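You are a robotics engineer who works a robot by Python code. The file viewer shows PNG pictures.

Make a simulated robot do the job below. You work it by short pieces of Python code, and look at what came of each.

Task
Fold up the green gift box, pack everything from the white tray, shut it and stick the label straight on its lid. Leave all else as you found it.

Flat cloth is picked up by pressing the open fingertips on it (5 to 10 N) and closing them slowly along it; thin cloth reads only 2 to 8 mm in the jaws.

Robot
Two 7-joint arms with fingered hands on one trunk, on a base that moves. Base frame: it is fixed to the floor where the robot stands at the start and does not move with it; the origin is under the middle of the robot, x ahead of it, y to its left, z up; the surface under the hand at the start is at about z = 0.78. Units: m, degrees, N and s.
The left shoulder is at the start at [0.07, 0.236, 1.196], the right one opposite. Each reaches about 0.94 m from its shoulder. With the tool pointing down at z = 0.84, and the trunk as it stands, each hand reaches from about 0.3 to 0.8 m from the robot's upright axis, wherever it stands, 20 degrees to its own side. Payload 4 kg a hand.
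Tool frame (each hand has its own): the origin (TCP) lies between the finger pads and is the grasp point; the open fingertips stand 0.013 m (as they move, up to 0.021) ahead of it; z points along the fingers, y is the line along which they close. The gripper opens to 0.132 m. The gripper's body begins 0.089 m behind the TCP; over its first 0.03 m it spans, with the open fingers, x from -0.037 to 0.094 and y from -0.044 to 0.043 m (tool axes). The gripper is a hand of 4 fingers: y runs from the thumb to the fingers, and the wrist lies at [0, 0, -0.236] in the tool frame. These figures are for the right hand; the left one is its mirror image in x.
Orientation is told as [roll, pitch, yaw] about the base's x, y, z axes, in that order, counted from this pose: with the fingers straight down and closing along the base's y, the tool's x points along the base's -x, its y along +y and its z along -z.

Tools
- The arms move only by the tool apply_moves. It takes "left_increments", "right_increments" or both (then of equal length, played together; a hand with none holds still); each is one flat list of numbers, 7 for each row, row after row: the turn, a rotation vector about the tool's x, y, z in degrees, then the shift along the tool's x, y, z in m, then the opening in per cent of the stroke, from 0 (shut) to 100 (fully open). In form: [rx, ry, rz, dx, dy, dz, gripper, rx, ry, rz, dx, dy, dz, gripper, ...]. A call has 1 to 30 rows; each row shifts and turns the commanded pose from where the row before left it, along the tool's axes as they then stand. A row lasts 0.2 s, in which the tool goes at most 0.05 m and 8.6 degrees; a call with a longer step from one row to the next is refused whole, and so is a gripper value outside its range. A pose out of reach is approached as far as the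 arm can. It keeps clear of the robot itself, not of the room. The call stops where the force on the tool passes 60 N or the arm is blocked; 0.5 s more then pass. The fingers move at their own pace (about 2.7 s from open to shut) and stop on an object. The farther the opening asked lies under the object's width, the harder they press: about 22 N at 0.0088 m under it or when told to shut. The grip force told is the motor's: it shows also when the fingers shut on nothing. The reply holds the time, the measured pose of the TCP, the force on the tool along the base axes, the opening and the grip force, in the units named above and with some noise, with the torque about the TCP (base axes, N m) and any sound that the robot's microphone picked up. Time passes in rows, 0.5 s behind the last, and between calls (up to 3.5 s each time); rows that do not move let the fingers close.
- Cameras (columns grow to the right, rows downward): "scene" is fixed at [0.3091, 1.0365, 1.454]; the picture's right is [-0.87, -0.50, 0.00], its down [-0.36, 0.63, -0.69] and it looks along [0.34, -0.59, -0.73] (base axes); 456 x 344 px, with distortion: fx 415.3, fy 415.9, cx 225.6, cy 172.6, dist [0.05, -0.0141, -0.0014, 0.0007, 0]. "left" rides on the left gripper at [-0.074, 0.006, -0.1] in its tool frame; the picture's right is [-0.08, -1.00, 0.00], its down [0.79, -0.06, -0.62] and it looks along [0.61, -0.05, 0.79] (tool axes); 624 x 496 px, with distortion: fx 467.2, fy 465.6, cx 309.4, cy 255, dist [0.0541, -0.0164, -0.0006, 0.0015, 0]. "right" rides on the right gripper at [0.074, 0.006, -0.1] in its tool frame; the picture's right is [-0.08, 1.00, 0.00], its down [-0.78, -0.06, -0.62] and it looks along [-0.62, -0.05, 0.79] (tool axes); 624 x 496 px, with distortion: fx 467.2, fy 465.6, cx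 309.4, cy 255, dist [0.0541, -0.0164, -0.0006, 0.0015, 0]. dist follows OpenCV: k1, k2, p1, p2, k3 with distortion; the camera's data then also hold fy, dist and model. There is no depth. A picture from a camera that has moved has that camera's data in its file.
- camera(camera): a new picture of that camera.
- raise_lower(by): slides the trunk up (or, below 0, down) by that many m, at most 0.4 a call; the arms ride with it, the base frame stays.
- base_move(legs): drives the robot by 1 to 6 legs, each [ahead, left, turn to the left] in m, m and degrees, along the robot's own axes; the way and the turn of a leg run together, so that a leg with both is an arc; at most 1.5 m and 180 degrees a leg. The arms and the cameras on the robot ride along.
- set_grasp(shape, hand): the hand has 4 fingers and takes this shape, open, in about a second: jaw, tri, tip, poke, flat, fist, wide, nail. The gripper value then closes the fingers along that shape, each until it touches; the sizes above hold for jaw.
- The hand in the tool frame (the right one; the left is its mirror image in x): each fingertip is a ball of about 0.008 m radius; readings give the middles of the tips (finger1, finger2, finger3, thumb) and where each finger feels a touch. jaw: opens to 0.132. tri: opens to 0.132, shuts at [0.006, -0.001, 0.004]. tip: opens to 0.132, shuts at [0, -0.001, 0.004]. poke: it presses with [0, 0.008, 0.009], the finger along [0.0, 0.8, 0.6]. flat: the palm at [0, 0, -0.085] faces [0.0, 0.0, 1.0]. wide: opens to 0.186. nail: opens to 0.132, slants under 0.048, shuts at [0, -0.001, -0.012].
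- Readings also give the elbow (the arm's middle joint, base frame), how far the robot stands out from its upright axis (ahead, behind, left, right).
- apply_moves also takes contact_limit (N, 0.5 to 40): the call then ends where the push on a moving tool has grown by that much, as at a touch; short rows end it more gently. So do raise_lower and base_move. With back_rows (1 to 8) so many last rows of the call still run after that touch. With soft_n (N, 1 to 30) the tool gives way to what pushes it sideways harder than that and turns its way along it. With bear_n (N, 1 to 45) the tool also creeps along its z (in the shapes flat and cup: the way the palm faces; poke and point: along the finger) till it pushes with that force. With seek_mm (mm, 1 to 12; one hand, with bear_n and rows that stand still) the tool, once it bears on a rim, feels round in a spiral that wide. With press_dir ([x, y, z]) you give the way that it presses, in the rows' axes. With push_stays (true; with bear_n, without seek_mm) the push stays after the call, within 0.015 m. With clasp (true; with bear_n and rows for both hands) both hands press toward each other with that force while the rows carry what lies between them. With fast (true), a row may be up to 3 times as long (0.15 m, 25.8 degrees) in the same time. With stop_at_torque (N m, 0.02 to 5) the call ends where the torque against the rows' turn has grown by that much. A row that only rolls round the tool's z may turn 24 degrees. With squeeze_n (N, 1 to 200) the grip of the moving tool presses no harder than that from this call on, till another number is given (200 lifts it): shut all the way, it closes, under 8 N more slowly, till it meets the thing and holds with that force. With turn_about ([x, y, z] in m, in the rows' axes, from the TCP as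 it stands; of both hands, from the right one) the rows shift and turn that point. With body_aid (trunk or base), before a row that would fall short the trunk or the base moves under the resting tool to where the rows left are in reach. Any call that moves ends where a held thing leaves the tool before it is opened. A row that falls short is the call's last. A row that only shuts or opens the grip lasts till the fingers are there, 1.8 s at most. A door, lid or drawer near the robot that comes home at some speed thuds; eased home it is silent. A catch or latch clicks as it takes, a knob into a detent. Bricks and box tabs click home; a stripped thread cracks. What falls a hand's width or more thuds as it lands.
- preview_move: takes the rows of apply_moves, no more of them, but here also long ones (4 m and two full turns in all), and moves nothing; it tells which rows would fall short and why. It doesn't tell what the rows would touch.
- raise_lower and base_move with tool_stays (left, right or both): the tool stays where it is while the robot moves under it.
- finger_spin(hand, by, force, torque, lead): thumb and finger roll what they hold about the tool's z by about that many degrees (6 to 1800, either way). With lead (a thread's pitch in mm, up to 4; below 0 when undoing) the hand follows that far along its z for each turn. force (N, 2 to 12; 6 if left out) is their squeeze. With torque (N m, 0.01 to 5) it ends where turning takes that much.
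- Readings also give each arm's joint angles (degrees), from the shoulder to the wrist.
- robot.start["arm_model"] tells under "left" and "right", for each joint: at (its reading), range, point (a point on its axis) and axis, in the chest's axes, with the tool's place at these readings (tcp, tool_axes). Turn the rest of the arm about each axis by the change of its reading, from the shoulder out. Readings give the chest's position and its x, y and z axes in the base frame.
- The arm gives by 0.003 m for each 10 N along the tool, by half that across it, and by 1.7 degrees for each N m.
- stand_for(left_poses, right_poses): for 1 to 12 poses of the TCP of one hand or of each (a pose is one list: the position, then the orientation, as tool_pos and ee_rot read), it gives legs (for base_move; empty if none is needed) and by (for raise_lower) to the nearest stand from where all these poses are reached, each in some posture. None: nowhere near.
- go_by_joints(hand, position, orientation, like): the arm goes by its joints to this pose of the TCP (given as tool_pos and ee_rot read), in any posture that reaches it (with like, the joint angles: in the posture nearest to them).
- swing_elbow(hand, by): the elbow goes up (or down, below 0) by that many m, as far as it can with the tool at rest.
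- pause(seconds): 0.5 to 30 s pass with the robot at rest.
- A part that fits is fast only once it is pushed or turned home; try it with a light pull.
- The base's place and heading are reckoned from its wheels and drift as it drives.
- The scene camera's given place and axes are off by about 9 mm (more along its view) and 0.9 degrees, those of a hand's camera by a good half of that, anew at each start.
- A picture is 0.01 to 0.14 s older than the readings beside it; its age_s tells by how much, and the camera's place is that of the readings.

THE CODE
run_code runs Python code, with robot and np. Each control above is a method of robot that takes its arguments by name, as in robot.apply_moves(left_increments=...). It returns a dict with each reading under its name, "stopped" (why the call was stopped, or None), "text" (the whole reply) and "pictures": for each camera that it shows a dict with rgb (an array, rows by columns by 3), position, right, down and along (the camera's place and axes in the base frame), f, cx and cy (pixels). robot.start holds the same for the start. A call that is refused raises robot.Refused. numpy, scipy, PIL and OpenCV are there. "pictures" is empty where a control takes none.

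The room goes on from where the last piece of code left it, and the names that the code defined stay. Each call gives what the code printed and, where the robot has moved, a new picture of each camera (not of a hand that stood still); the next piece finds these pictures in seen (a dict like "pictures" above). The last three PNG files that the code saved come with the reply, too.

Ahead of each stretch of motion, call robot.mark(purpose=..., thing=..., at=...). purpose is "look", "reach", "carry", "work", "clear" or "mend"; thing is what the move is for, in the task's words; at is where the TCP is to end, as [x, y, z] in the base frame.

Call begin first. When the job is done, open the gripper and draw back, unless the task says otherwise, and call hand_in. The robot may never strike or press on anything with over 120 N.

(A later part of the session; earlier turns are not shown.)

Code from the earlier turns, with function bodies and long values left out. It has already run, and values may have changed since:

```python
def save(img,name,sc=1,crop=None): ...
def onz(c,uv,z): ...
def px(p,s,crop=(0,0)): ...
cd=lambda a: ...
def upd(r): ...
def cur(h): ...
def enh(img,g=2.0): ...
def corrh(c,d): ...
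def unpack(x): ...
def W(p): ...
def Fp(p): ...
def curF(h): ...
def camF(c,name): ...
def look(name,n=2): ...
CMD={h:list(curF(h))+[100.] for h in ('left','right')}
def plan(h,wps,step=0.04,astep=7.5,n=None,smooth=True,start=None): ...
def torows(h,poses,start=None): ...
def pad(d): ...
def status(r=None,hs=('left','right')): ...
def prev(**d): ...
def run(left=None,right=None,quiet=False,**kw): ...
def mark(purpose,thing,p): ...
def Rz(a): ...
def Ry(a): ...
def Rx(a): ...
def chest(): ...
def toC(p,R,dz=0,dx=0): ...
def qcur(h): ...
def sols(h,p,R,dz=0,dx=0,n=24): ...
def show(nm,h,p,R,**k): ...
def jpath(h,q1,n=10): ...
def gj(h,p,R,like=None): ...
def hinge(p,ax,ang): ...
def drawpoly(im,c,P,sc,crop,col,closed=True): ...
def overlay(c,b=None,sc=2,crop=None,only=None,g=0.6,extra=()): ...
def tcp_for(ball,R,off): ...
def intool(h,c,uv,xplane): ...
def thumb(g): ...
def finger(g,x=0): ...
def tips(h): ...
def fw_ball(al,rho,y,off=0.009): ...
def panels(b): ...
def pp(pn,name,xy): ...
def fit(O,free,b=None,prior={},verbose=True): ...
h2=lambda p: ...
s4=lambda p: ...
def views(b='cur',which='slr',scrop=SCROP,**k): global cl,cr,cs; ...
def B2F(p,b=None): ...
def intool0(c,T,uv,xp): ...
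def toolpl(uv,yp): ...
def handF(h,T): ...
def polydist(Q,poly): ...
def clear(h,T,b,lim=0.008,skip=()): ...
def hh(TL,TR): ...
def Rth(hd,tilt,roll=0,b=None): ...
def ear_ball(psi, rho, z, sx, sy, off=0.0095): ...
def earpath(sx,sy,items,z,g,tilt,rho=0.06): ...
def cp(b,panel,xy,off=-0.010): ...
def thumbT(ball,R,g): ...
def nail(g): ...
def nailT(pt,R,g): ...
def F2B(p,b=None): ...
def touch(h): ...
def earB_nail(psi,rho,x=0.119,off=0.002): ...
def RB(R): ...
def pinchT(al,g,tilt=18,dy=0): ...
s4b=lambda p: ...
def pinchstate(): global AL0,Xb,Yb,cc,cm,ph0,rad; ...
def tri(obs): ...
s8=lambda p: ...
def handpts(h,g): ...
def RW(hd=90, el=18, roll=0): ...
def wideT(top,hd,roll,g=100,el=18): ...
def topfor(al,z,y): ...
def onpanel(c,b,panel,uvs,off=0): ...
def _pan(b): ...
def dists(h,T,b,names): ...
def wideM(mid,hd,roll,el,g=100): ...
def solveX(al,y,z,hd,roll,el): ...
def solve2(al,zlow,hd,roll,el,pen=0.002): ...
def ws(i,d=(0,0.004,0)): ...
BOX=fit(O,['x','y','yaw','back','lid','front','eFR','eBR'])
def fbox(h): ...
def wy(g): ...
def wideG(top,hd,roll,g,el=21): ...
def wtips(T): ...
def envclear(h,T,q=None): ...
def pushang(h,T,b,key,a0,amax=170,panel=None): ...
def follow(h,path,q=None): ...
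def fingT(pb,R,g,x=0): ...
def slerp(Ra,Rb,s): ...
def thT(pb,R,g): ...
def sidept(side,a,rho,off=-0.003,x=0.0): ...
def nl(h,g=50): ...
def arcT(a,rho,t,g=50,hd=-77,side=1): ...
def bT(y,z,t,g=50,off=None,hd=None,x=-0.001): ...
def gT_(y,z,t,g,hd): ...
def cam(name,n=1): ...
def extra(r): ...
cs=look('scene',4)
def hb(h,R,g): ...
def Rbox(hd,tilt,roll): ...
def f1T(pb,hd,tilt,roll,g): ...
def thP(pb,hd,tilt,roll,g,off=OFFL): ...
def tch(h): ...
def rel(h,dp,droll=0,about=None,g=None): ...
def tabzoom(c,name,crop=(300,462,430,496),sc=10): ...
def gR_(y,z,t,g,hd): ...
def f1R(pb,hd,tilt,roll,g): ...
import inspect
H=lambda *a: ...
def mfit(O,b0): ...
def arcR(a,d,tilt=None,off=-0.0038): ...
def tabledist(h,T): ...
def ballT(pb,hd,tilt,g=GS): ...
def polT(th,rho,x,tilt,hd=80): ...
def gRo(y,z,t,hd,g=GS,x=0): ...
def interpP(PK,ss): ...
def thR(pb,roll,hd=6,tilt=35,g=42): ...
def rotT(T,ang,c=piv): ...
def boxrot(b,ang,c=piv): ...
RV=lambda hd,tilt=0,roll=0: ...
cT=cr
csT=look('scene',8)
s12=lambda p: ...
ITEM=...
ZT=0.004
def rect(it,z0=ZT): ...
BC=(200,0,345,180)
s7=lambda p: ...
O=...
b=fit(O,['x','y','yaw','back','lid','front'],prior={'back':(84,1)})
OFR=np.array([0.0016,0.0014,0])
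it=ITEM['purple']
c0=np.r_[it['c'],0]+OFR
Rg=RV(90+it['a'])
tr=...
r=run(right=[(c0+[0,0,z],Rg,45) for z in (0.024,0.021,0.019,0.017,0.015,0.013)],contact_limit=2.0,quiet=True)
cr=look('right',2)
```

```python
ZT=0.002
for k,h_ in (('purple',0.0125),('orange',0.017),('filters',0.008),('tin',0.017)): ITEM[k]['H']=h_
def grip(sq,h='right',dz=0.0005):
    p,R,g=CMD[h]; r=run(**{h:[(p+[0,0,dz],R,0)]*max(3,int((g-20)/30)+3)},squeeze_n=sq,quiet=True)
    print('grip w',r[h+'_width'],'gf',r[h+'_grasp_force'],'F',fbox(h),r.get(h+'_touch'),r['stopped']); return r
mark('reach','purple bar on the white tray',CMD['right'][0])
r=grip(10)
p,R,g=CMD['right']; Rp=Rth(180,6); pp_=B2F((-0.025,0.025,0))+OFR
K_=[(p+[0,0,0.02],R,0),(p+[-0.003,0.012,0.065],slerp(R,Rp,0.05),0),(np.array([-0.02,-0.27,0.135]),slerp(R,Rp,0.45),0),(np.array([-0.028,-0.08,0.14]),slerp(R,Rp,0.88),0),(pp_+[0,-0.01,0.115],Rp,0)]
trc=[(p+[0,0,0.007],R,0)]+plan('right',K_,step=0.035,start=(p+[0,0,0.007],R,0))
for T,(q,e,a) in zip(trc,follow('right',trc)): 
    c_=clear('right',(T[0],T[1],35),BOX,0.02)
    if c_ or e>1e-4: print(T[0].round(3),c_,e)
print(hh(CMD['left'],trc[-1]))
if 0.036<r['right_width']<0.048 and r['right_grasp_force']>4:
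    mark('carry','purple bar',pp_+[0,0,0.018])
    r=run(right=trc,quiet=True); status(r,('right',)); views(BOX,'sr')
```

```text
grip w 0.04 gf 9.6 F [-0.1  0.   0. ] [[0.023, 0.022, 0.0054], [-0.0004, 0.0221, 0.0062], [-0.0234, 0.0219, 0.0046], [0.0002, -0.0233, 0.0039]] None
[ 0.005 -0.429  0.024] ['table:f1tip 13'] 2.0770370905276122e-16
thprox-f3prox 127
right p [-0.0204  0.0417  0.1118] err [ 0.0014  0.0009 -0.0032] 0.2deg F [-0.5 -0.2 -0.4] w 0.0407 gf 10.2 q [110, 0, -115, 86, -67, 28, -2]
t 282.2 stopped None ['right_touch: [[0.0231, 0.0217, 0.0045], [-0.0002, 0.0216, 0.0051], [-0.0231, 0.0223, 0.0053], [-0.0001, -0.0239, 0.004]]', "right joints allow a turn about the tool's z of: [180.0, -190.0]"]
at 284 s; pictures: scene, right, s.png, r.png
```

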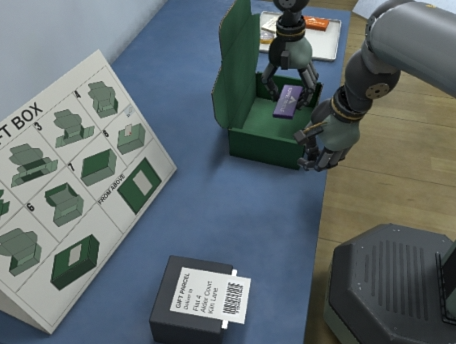

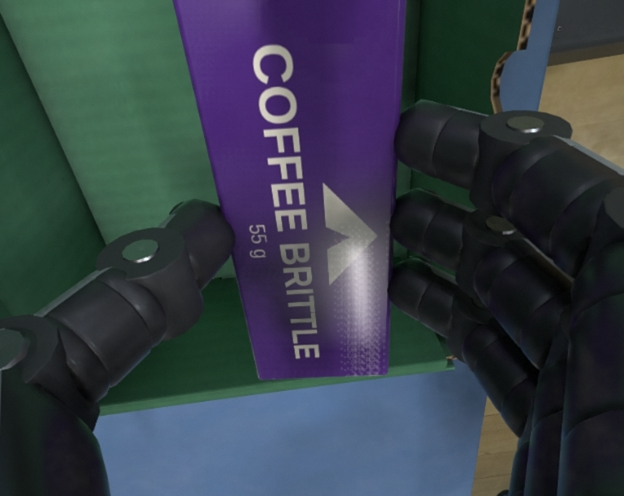

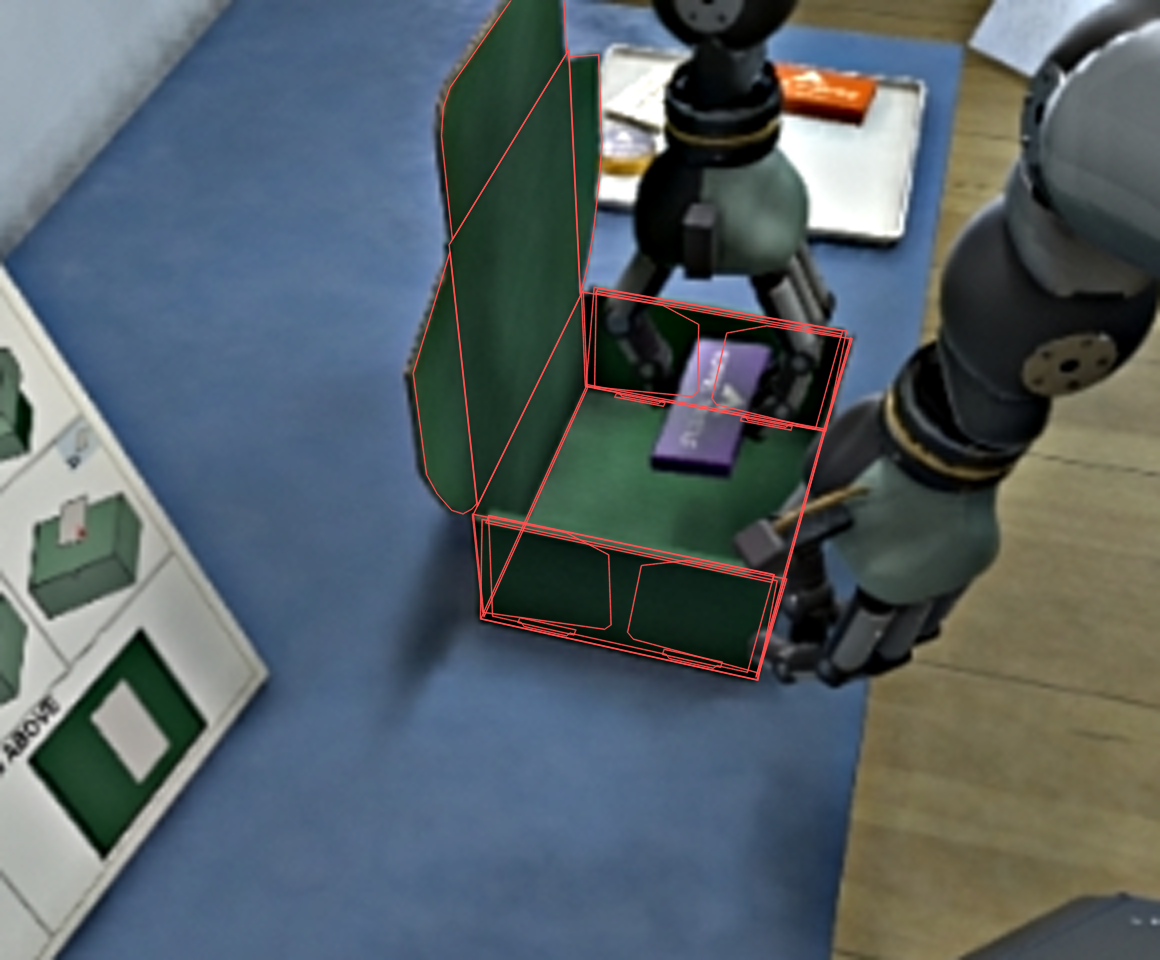

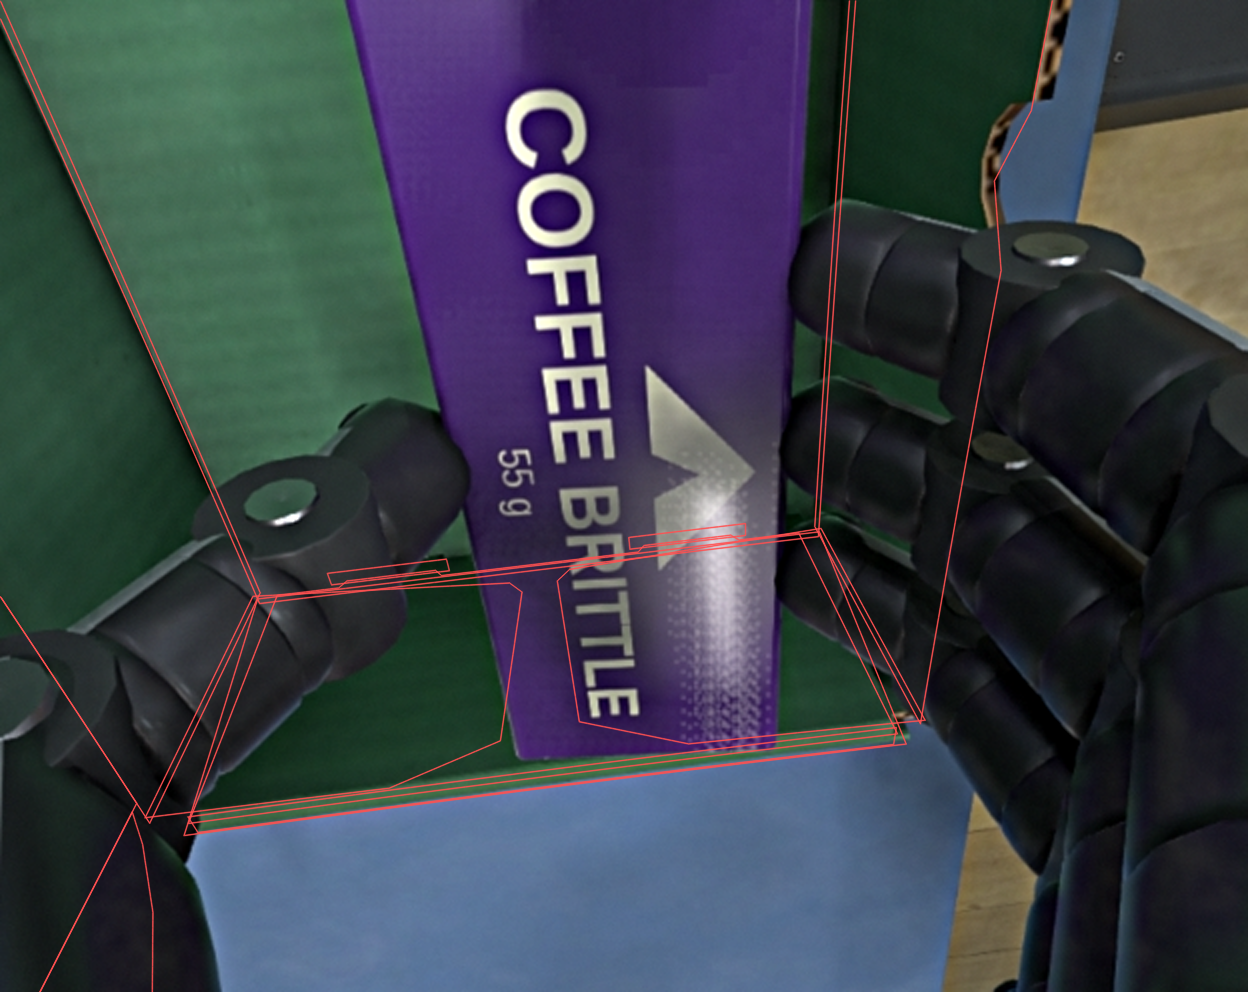

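```python
BOX.update(front=87)
pp_=B2F((-0.023,0.025,0))-[0.001,0.001,0]
tr=[(pp_+[dx,0,z],Rp,0) for dx,z in ((0.002,0.09),(0.003,0.063),(0.002,0.042),(0,0.03))]
for T in tr: print(clear('right',(T[0]+[0.001,0,-0.003],T[1],40),BOX,0.012))
r=run(right=tr,quiet=True); print(fbox('right'),r['stopped'])
r=run(right=[(pp_+[0,0,z],Rp,0) for z in (0.027,0.024,0.021,0.019,0.017,0.015)],contact_limit=2.0,quiet=True); status(r,('right',)); print(F2B(tips('right')).round(4))
```

```text
[]
['front:f3mid 12i']
['front:f2mid 8i']
['base:thtip 11i', 'front:f2prox 3i']
[-0.1 -0.2 -0.7] None
right p [-0.0218  0.047   0.0183] err [0. 0. 0.] 0.0deg F [ 0.3 -0.7 -1.1] w 0.0405 gf 9.9 q [100, -3, -120, 81, -62, 20, -3]
t 289.0 stopped stopped in row 6 (right hand): the force on the tool changed by as much as was asked; the commanded pose now lies on the row's line, as far along as the tool got ['right_touch: [[0.0233, 0.0216, 0.004], [0.0, 0.0224, 0.0053], [-0.0227, 0.023, 0.0049], [-0.0001, -0.0233, 0.0023]]', "right joints allow a turn about the tool's z of: [180.0, -190.0]", "stopped in row 6 (right hand): the force on the tool changed by as much as was asked; the commanded pose now lies on the row's line, as far along as the tool got"]
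[[-0.0517  0.0005  0.0164]
 [-0.0523  0.0227  0.0157]
 [-0.0511  0.0457  0.0163]
 [ 0.006   0.0221  0.0119]]
at 289 s; pictures: scene, right
```

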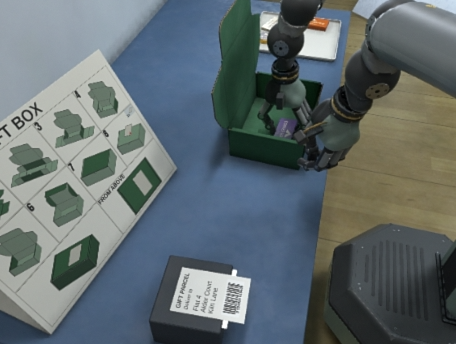

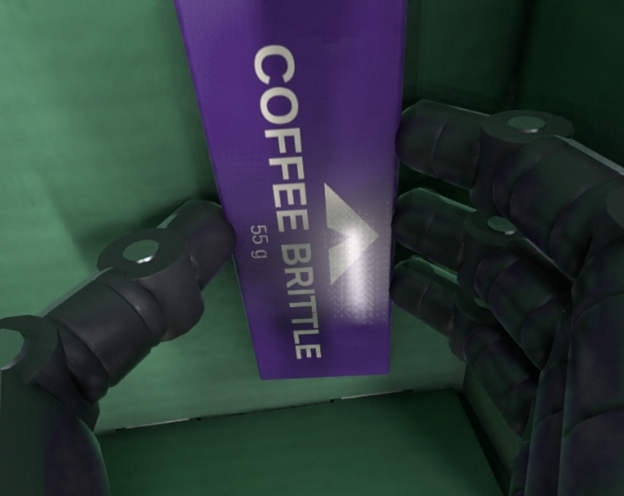

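```python
p,R,g=CMD['right']; it=ITEM['orange']; c0=np.r_[it['c'],0]+[0.0005,0.001,0]; Rg=RV(180+it['a'])
up=-R[:,2]
rel_=[(p,R,41),(p+up*0.003,R,41),(p+up*0.02,R,41)]
K_=[(p+up*0.06,R,41),(p+up*0.10+[0,-0.02,0],slerp(R,Rg,0.1),41),(np.array([-0.025,-0.12,0.135]),slerp(R,Rg,0.4),97),(np.array([-0.02,-0.42,0.115]),slerp(R,Rg,0.9),97),(c0+[0,0.01,0.075],Rg,97),(c0+[0,0,0.055],Rg,97)]
tr=rel_+plan('right',K_,step=0.04,start=rel_[-1])
gprev=41
for T,(q,e,a) in zip(tr,follow('right',tr)):
    gprev=min(T[2],gprev+7.4); c_=clear('right',(T[0],T[1],gprev),BOX,0.008)
    if c_ or e>1e-4: print(T[0].round(3),c_,e)
print(q.round())
mark('clear','purple bar',tr[4][0]); r=run(right=tr[:5],quiet=True)
mark('reach','orange box on the white tray',c0+[0,0,0.018]); r=run(right=tr[5:],quiet=True); status(r,('right',))
cr=look('right',2); save(overlay(cr,None,2,g=1.0,extra=[rect(v,ZT) for k,v in ITEM.items() if k!='purple']),'r.png'); views(BOX,'s')
```

```text
[-0.022  0.047  0.018] ['base:thtip 2i', 'front:f2prox 2i', 'table:thtip 4'] 8.121767085755589e-17
[-0.021  0.047  0.021] ['base:thtip 5i', 'front:f2prox 3i', 'table:thtip 7'] 1.2412670766236366e-16
[-0.02   0.047  0.038] ['front:f2mid 7i'] 6.206335383118183e-17
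[ 106.   66. -122.   75.  -75.   11.  -76.]
right p [-0.0138 -0.5625  0.0549] err [-0.      0.0008 -0.0001] 0.2deg F [-0.  -0.5 -0.4] w 0.1289 gf 0.1 q [109, 66, -128, 77, -72, 12, -74]
t 296.2 stopped None ["right joints allow a turn about the tool's z of: [250.0, -100.0]"]
at 298 s; pictures: scene, right, r.png, s.png
```

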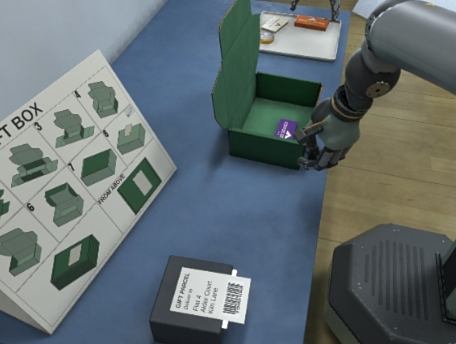

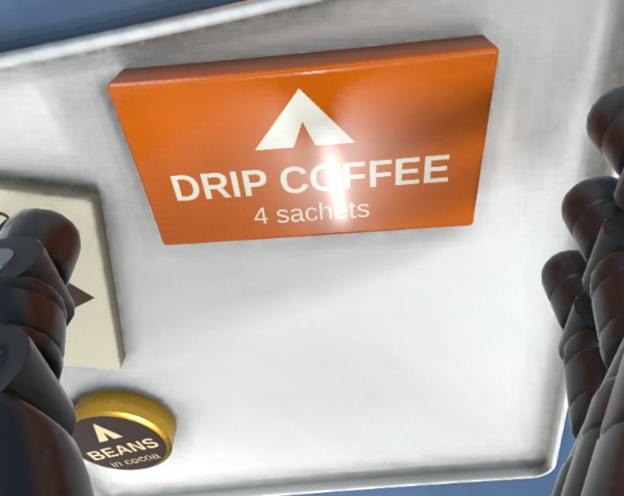

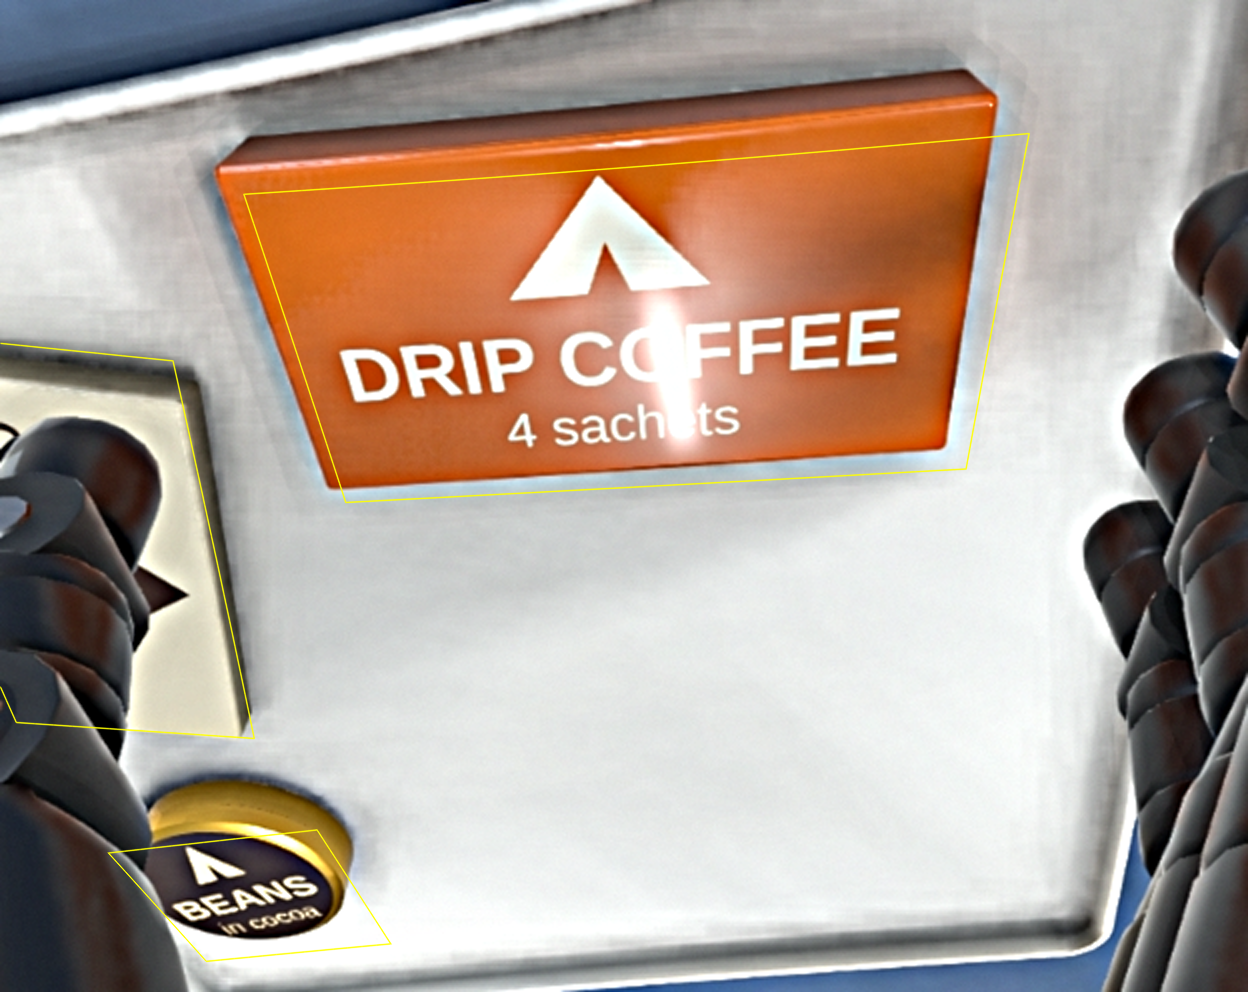

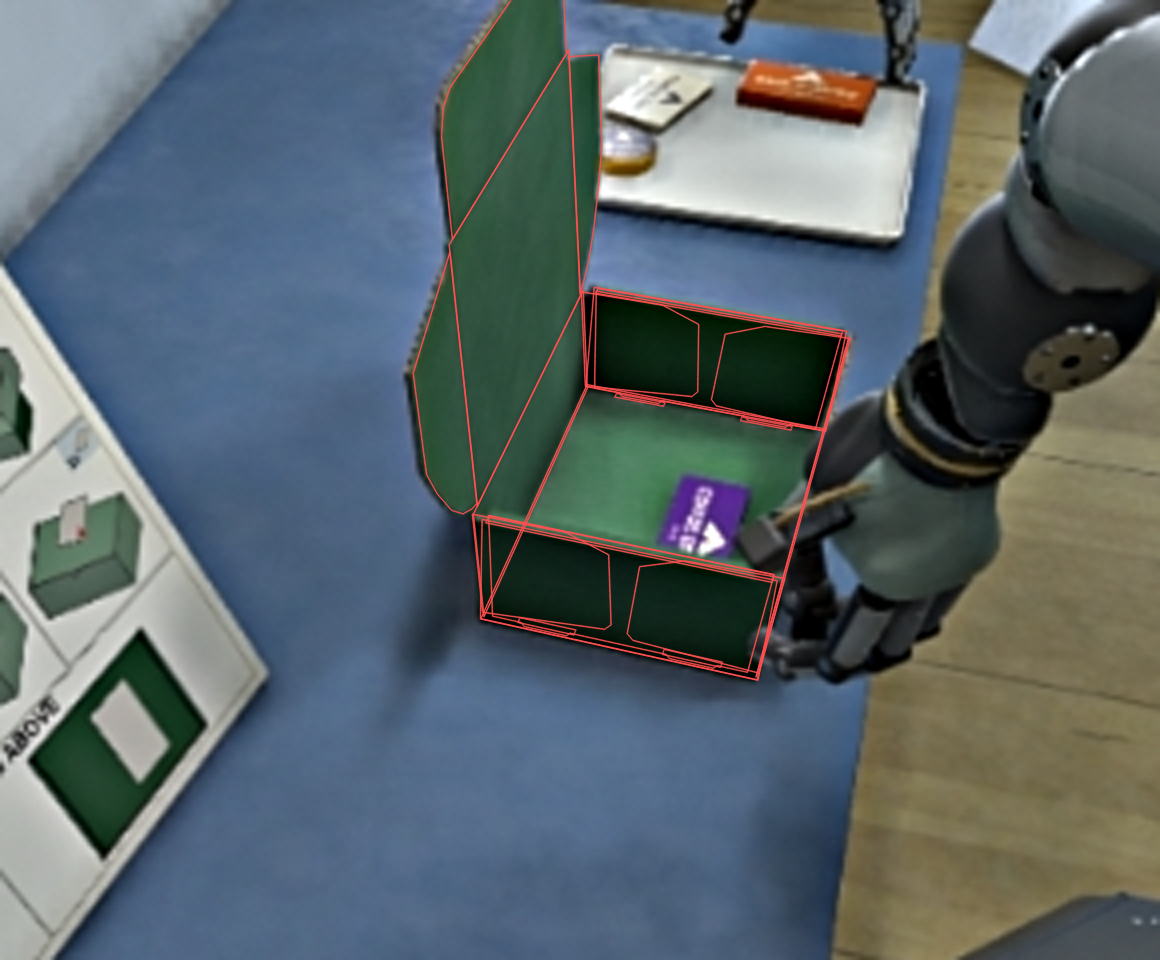

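```python
cO=cr
for z in (0.017,0.019):
    P=onz(cO,H((217,169),(997,101),(944,449),(330,489)),z); print(z,P.round(4)[:,:2].tolist(),P.mean(0).round(4),np.linalg.norm(P[0]-P[1]).round(4),np.linalg.norm(P[2]-P[3]).round(4),np.linalg.norm(P[0]-P[3]).round(4),np.degrees(np.arctan2(*(P[0]+P[3]-P[1]-P[2])[1::-1])))
print('bottom',onz(cO,H((252,137),(964,70)),0.002).round(4))
print('filt',onz(cO,H((181,402),(239,737),(0,383)),0.010).round(4),'bot',onz(cO,H((197,380)),0.002).round(4))
print('rim',onz(cO,H((0,135),(600,3),(1100,945),(1130,815)),0.012).round(4))
```

```text
0.017 [[0.0402, -0.6013], [-0.0679, -0.5904], [-0.0626, -0.5341], [0.0458, -0.5445]] [-0.0111 -0.5676  0.017 ] 0.1087 0.1089 0.057 -5.613398337082646
0.019 [[0.0393, -0.6017], [-0.0673, -0.591], [-0.062, -0.5355], [0.0448, -0.5458]] [-0.0113 -0.5685  0.019 ] 0.1071 0.1073 0.0562 -5.6133983370826845
bottom [[ 0.0401 -0.6013  0.002 ]
 [-0.0675 -0.591   0.002 ]]
filt [[ 0.0683 -0.5627  0.01  ]
 [ 0.0981 -0.4739  0.01  ]
 [ 0.0974 -0.5716  0.01  ]] bot [[ 0.0685 -0.5627  0.002 ]]
rim [[ 0.0713 -0.6098  0.012 ]
 [-0.0174 -0.6112  0.012 ]
 [-0.109  -0.35    0.012 ]
 [-0.1095 -0.4123  0.012 ]]
at 298 s; pictures: none, as the robot has not moved
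```

```python
ITEM['orange'].update(c=(-0.0112,-0.5676),L=0.1088,W=0.057,H=0.015,a=-5.6); it=ITEM['orange']
print('purple in box',F2B(onz(cs,np.array([s4((683,475)),s4((749,487))]),0.0125)).round(4))
c0=np.r_[it['c'],0]+[0.0008,-0.0005,0]; Rg=RV(180+it['a'])
r=run(right=[(c0+[0,0,z],Rg,94) for z in (0.04,0.028,0.021,0.018)],quiet=True); print(fbox('right'),r.get('right_touch'),tips('right').round(4))
r=grip(10,dz=0)
p,R,g=CMD['right']; Rp=RB(Ry(-3))@RV(90); pp_=B2F((0.032,0.022,0))
K_=[(p+[0,0,0.02],R,0),(p+[0,0.015,0.065],slerp(R,Rp,0.05),0),(np.array([-0.015,-0.33,0.13]),slerp(R,Rp,0.5),0),(np.array([0.0,-0.12,0.14]),slerp(R,Rp,0.92),0),(pp_+[-0.008,-0.012,0.115],Rp,0)]
trc=[(p+[0,0,0.007],R,0)]+plan('right',K_,step=0.038,start=(p+[0,0,0.007],R,0))
ok=True
for T,(q,e,a) in zip(trc,follow('right',trc)): 
    c_=clear('right',(T[0],T[1],83),BOX,0.02)
    if c_ or e>1e-4: print(T[0].round(3),c_,e,q.round()); ok&=e<2e-3
print(hh(CMD['left'],trc[-1]),q.round())
if ok and 0.10<r['right_width']<0.113 and r['right_grasp_force']>4:
    mark('carry','orange box',pp_+[0,0,0.018])
    r=run(right=trc,quiet=True); status(r,('right',)); views(BOX,'sr')
```

```text
purple in box [[-0.0048 -0.0308  0.0125]
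 [-0.0474 -0.0317  0.0125]]
[ 0.2 -0.3 -1.2] None [[-0.0828 -0.5835  0.013 ]
 [-0.0809 -0.5608  0.0137]
 [-0.078  -0.5377  0.0135]
 [ 0.0603 -0.5741  0.0146]]
grip w 0.1037 gf 10.4 F [-0.1  0.   0.2] [[0.0234, 0.0528, 0.0055], [-0.0002, 0.0516, 0.0048], [-0.0222, 0.051, 0.0052], [0.0002, -0.0567, 0.002]] None
[-0.01  -0.568  0.025] ['table:f1tip 14'] 3.885780586188048e-16 [ 102.   65. -122.   72.  -71.   11.  -77.]
thprox-f1prox 141 [ 109.    1. -113.   83.  -69.   18.   84.]
right p [0.0261 0.0343 0.1147] err [ 0.0006  0.0022 -0.0003] 0.2deg F [ 0.1 -0.7 -0.5] w 0.1036 gf 10.4 q [108, 2, -112, 84, -70, 17, 84]
t 308.2 stopped None ['right_touch: [[0.0238, 0.0517, 0.0065], [-0.0002, 0.0523, 0.0051], [-0.0229, 0.0518, 0.0051], [0.0, -0.0571, 0.0019]]', "right joints allow a turn about the tool's z of: [90.0, -280.0]"]
at 310 s; pictures: scene, right, s.png, r.png
```

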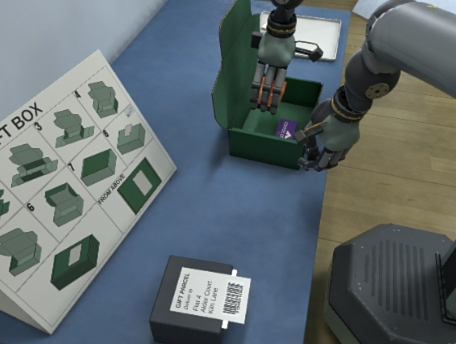

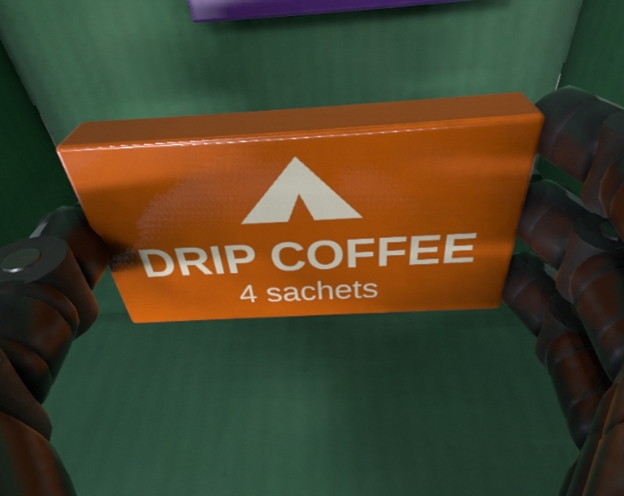

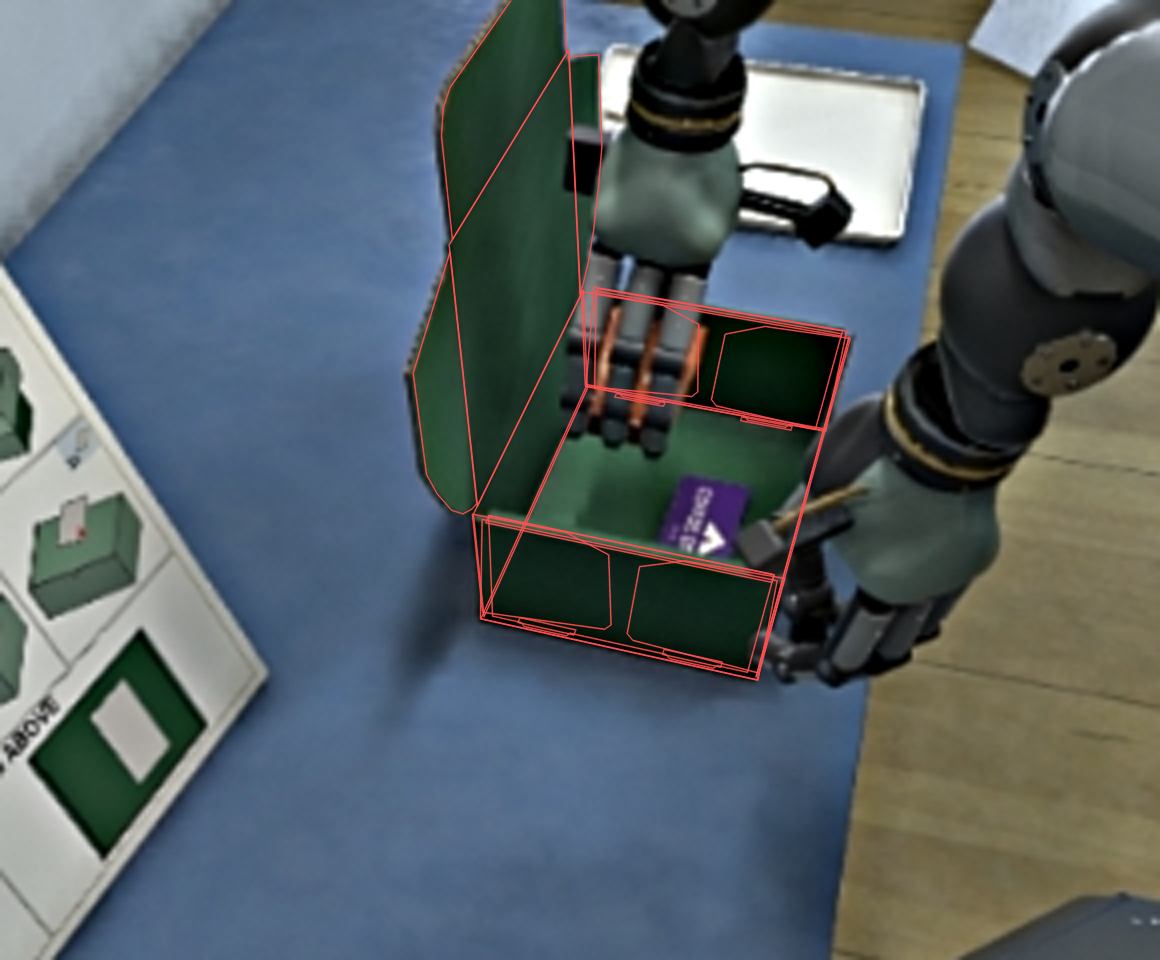

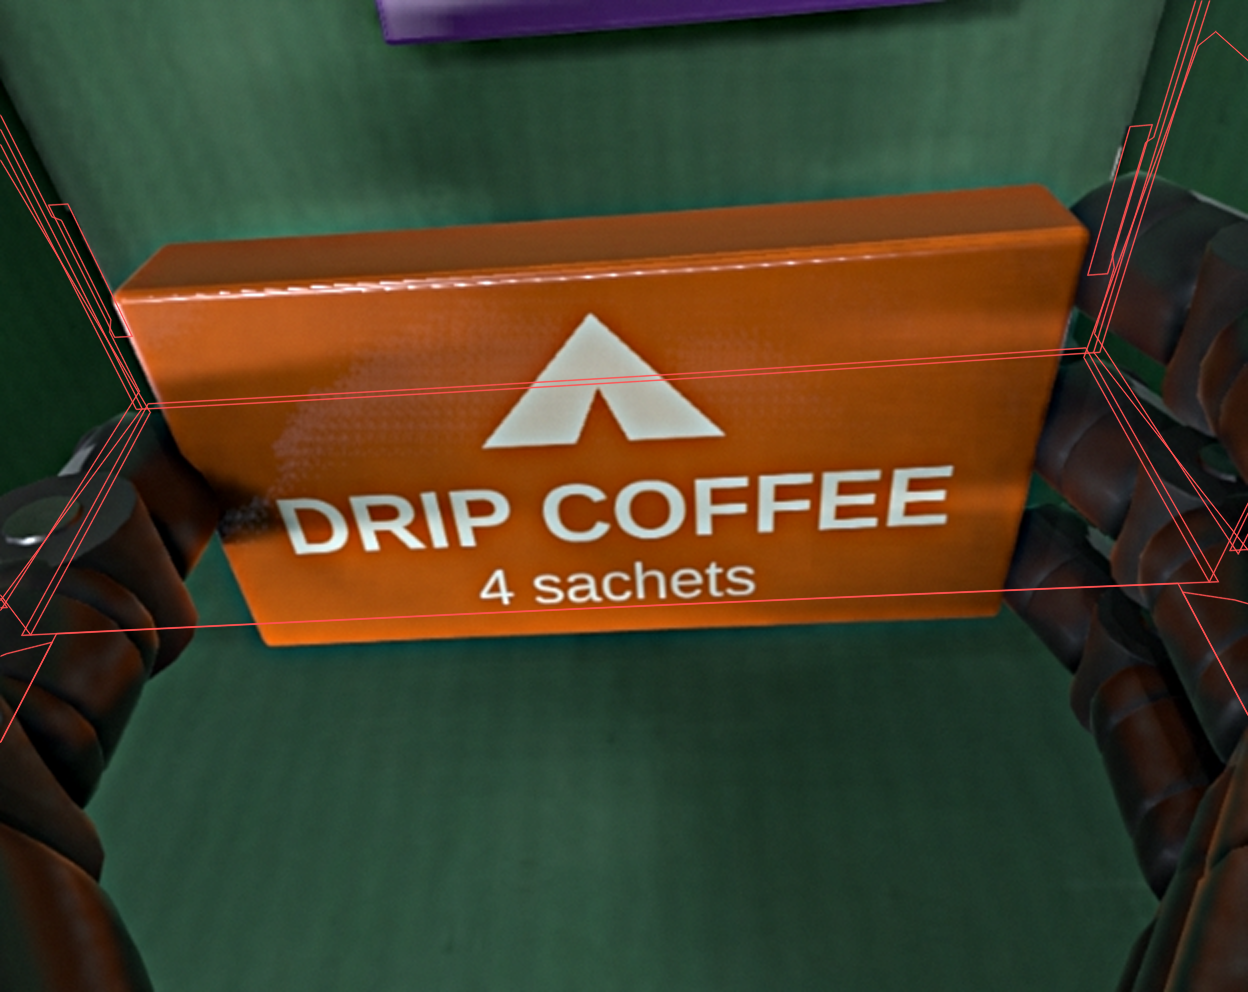

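```python
print('purple back edge',F2B(onz(cr,H((387,43),(930,2)),0.0125)).round(4))
pp_=B2F((0.033,0.022,0))-[0.0005,0.002,0]
tr=[(pp_+[dx,0,z],Rp,0) for dx,z in ((-0.003,0.088),(0,0.06),(0,0.04),(0,0.028))]
for T in tr: print(clear('right',(T[0]+[0.0005,0.002,0],T[1],90),BOX,0.012))
r=run(right=tr,quiet=True); print(fbox('right'),r['stopped'])
r=run(right=[(pp_+[0,0,z],Rp,0) for z in (0.025,0.022,0.019,0.017,0.015,0.013)],contact_limit=2.0,quiet=True); print(fbox('right'),F2B(curF('right')[0]).round(4),r['stopped'])
ITEM['filters'].update(c=(0.1085,-0.5265),L=0.094,W=0.054,H=0.008,a=71.5)
p,R,g=CMD['right']; it=ITEM['filters']; c0=np.r_[it['c'],0]; Rg=RV(it['a'])
up=-R[:,2]
rel_=[(p,R,90),(p+up*0.003,R,90),(p+up*0.022,R,90)]
K_=[(p+up*0.06,R,90),(p+up*0.10+[-0.008,-0.02,0],slerp(R,Rg,0.05),90),(np.array([0.0,-0.13,0.135]),slerp(R,Rg,0.3),86),(np.array([0.04,-0.36,0.125]),slerp(R,Rg,0.8),86),(c0+[-0.008,0.02,0.08],Rg,86),(c0+[0,0,0.055],Rg,86)]
tr=rel_+plan('right',K_,step=0.04,start=rel_[-1]); ok=True
for T,(q,e,a) in zip(tr,follow('right',tr)):
    c_=clear('right',T,BOX,0.008)
    if c_ or e>1e-4: print(T[0].round(3),c_,e); ok&=e<2e-3
print(q.round())
if ok and p[2]<0.021:
    mark('clear','orange box',tr[4][0]); r=run(right=tr[:5],quiet=True)
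    mark('reach','filter pack on the white tray',c0+[0,0,0.016]); r=run(right=tr[5:],quiet=True); status(r,('right',))
    cr=look('right',2); save(overlay(cr,None,2,g=1.0,extra=[rect(v,ZT) for k,v in ITEM.items() if k in('filters','tin')]),'r.png'); views(BOX,'s')
```

```text
purple back edge [[-0.005  -0.0339  0.0125]
 [-0.0041  0.0693  0.0125]]
[]
[]
[]
[]
[ 0.2 -0.5 -2.1] None
[ 0.3  0.9 -0.4] [0.0327 0.0209 0.0175] stopped in row 6 (right hand): the force on the tool changed by as much as was asked; the commanded pose now lies on the row's line, as far along as the tool got
[0.034 0.043 0.017] ['base:f1tip 3i', 'table:f1tip 5'] 1.9540102647498285e-16
[0.034 0.043 0.02 ] ['base:f1tip 6i'] 2.3551386880256624e-16
[  97.   39. -128.   39.  -72.   29.   21.]
right p [ 0.1056 -0.5287  0.0531] err [-0.0029 -0.0022 -0.0019] 0.1deg F [ 0.5 -0.3 -1.3] w 0.113 gf 0.0 q [100, 40, -132, 44, -69, 30, 25]
t 320.8 stopped None ["right joints allow a turn about the tool's z of: [160.0, -200.0]"]
at 323 s; pictures: scene, right, r.png, s.png
```

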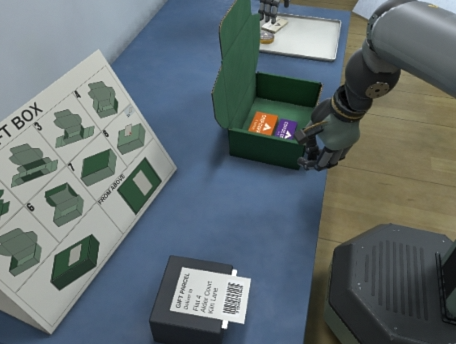

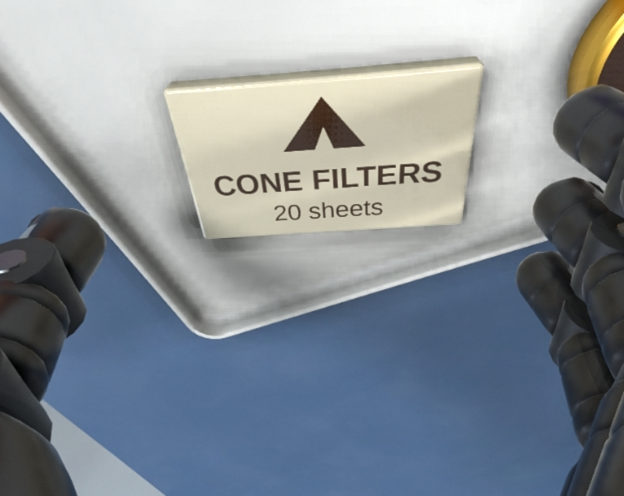

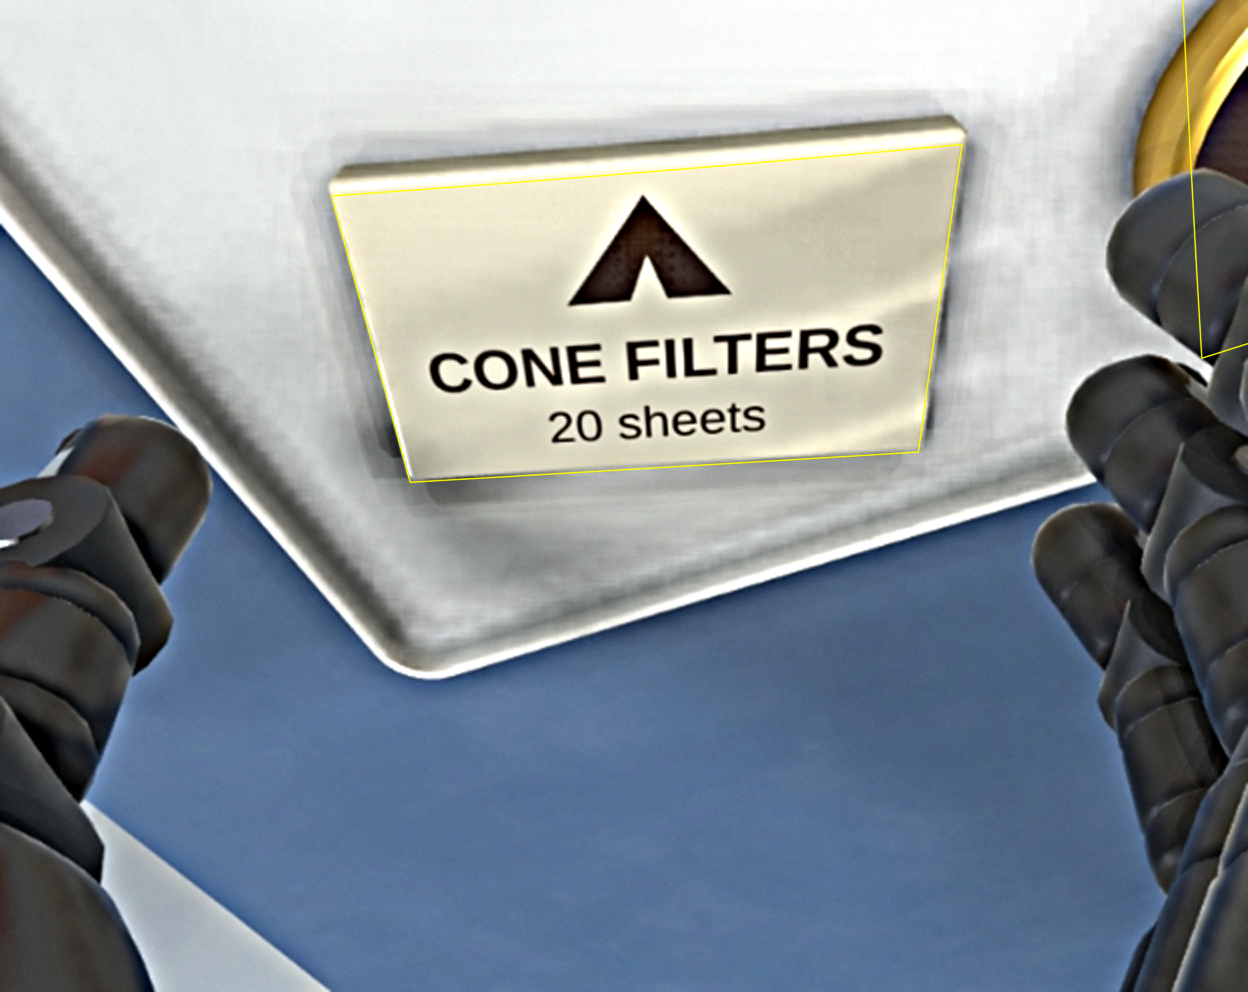

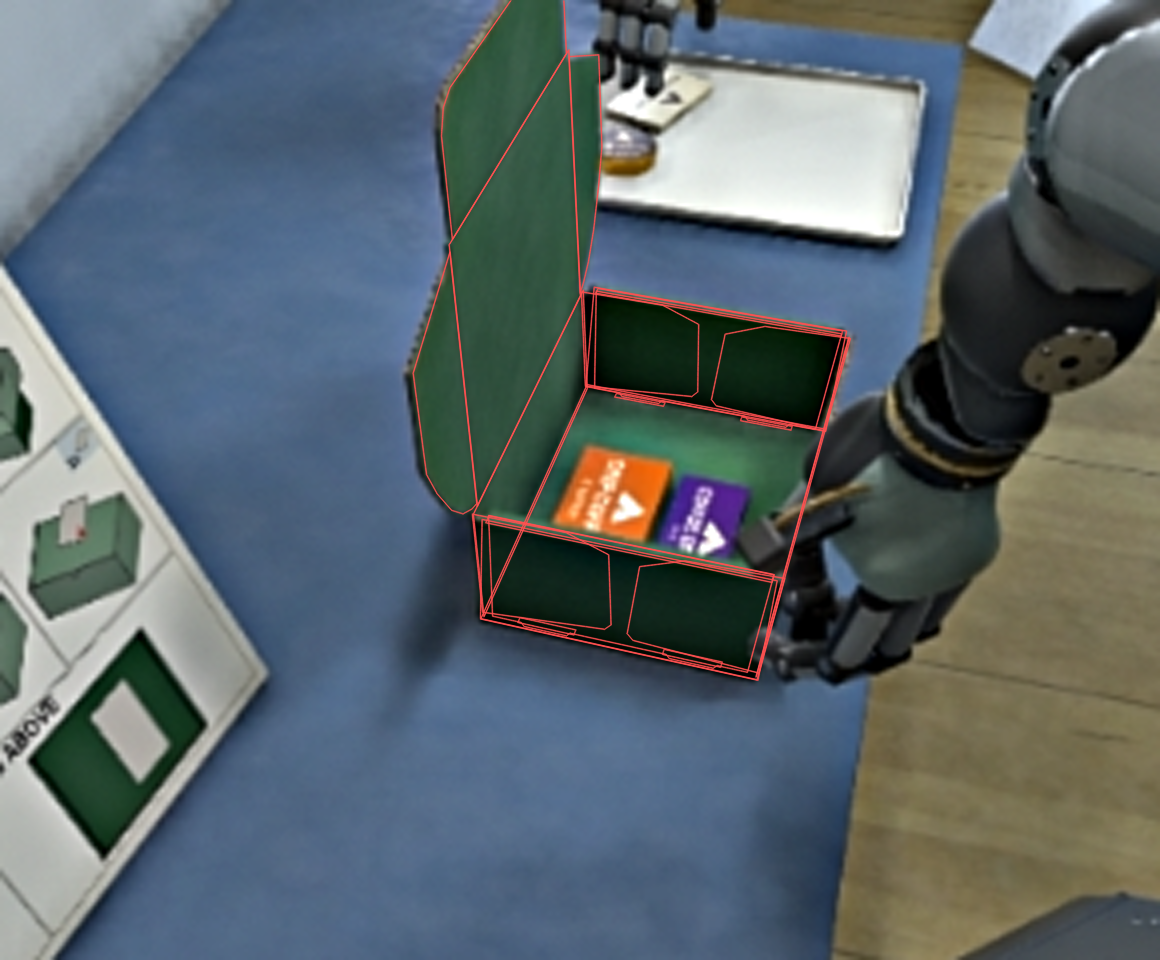

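```python
c0=np.r_[0.108,-0.5265,0]+[0.0025,0.002,0]
r=run(right=[(c0+[0,0,z],Rg,82) for z in (0.04,0.029)],quiet=True)
r=run(right=[(c0+[0,0,z],Rg,82) for z in (0.025,0.022,0.019,0.017,0.015,0.013)],contact_limit=2.0,quiet=True); print(fbox('right'),curF('right')[0].round(4),r.get('right_touch'),tips('right').round(4))
r=grip(8,dz=0)
p,R,g=CMD['right']
if 0.085<r['right_width']<0.099:
    mark('carry','filter pack',B2F((0.032,0.022,0.03)))
    r=run(right=[(p+[0,0,dz],R,0) for dz in (0.005,0.012,0.022)],quiet=True); print(r['right_width'],r['right_grasp_force'],r.get('right_touch'),r['stopped'])
```

```text
[0.8 0.2 0.4] [ 0.1078 -0.5251  0.0151] [None, None, [-0.0231, 0.0663, 0.0147], None] [[ 0.1061 -0.4589  0.0094]
 [ 0.1276 -0.4662  0.0097]
 [ 0.1498 -0.474   0.0101]
 [ 0.0869 -0.5852  0.012 ]]
grip w 0.0875 gf 7.8 F [0.2 0.2 0.9] [[0.0233, 0.0447, 0.0067], [0.0004, 0.0453, 0.0061], [-0.0225, 0.045, 0.0055], [-0.0002, -0.0499, 0.0047]] None
0.0871 8.0 [[0.0229, 0.044, 0.0054], [0.0004, 0.0449, 0.0041], [-0.0233, 0.0454, 0.005], [0.0003, -0.0511, 0.0061]] None
at 331 s; pictures: scene, right
```

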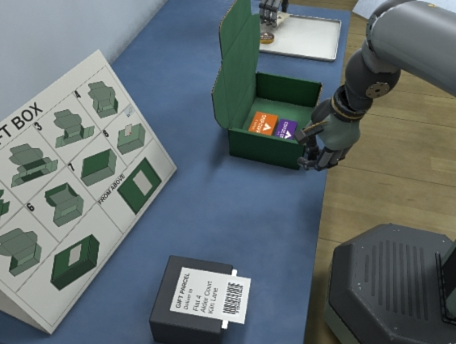

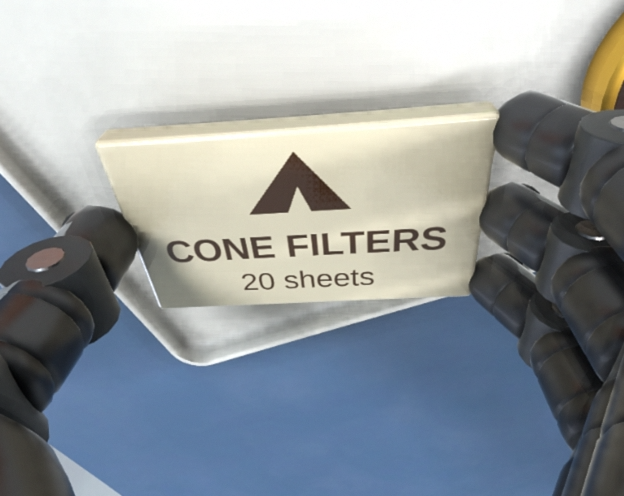

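```python
p,R,g=CMD['right']; Rp=RB(Ry(-2))@RV(90); pp_=B2F((0.032,0.021,0))-[0.0005,0.002,0]
K_=[(p+[-0.012,0.02,0.04],slerp(R,Rp,0.1),0),(np.array([0.03,-0.35,0.125]),slerp(R,Rp,0.5),0),(np.array([0.005,-0.13,0.138]),slerp(R,Rp,0.92),0),(pp_+[-0.01,-0.02,0.12],Rp,0),(pp_+[-0.002,0,0.08],Rp,0),(pp_+[0,0,0.042],Rp,0)]
trc=plan('right',K_,step=0.036); ok=True
for T,(q,e,a) in zip(trc,follow('right',trc)): 
    c_=clear('right',(T[0],T[1],72),BOX,0.015)
    if c_ or e>1e-4: print(T[0].round(3),c_,e,q.round()); ok&=e<2e-3
if ok:
    r=run(right=trc,quiet=True); print(r['right_width'],r['stopped'],extra(r))
    if not r['stopped']:
        r=run(right=[(pp_+[0,0,z],Rp,0) for z in (0.039,0.036,0.033,0.031,0.029,0.027)],contact_limit=2.0,quiet=True); print(fbox('right'),F2B(curF('right')[0]).round(4),r['stopped'],r['right_width'])
```

```text
0.0701 stopped in row 5 (right hand): the held thing left the tool; the commanded pose is now the measured one ['stopped in row 5 (right hand): the held thing left the tool; the commanded pose is now the measured one']
at 335 s; pictures: scene, right
```

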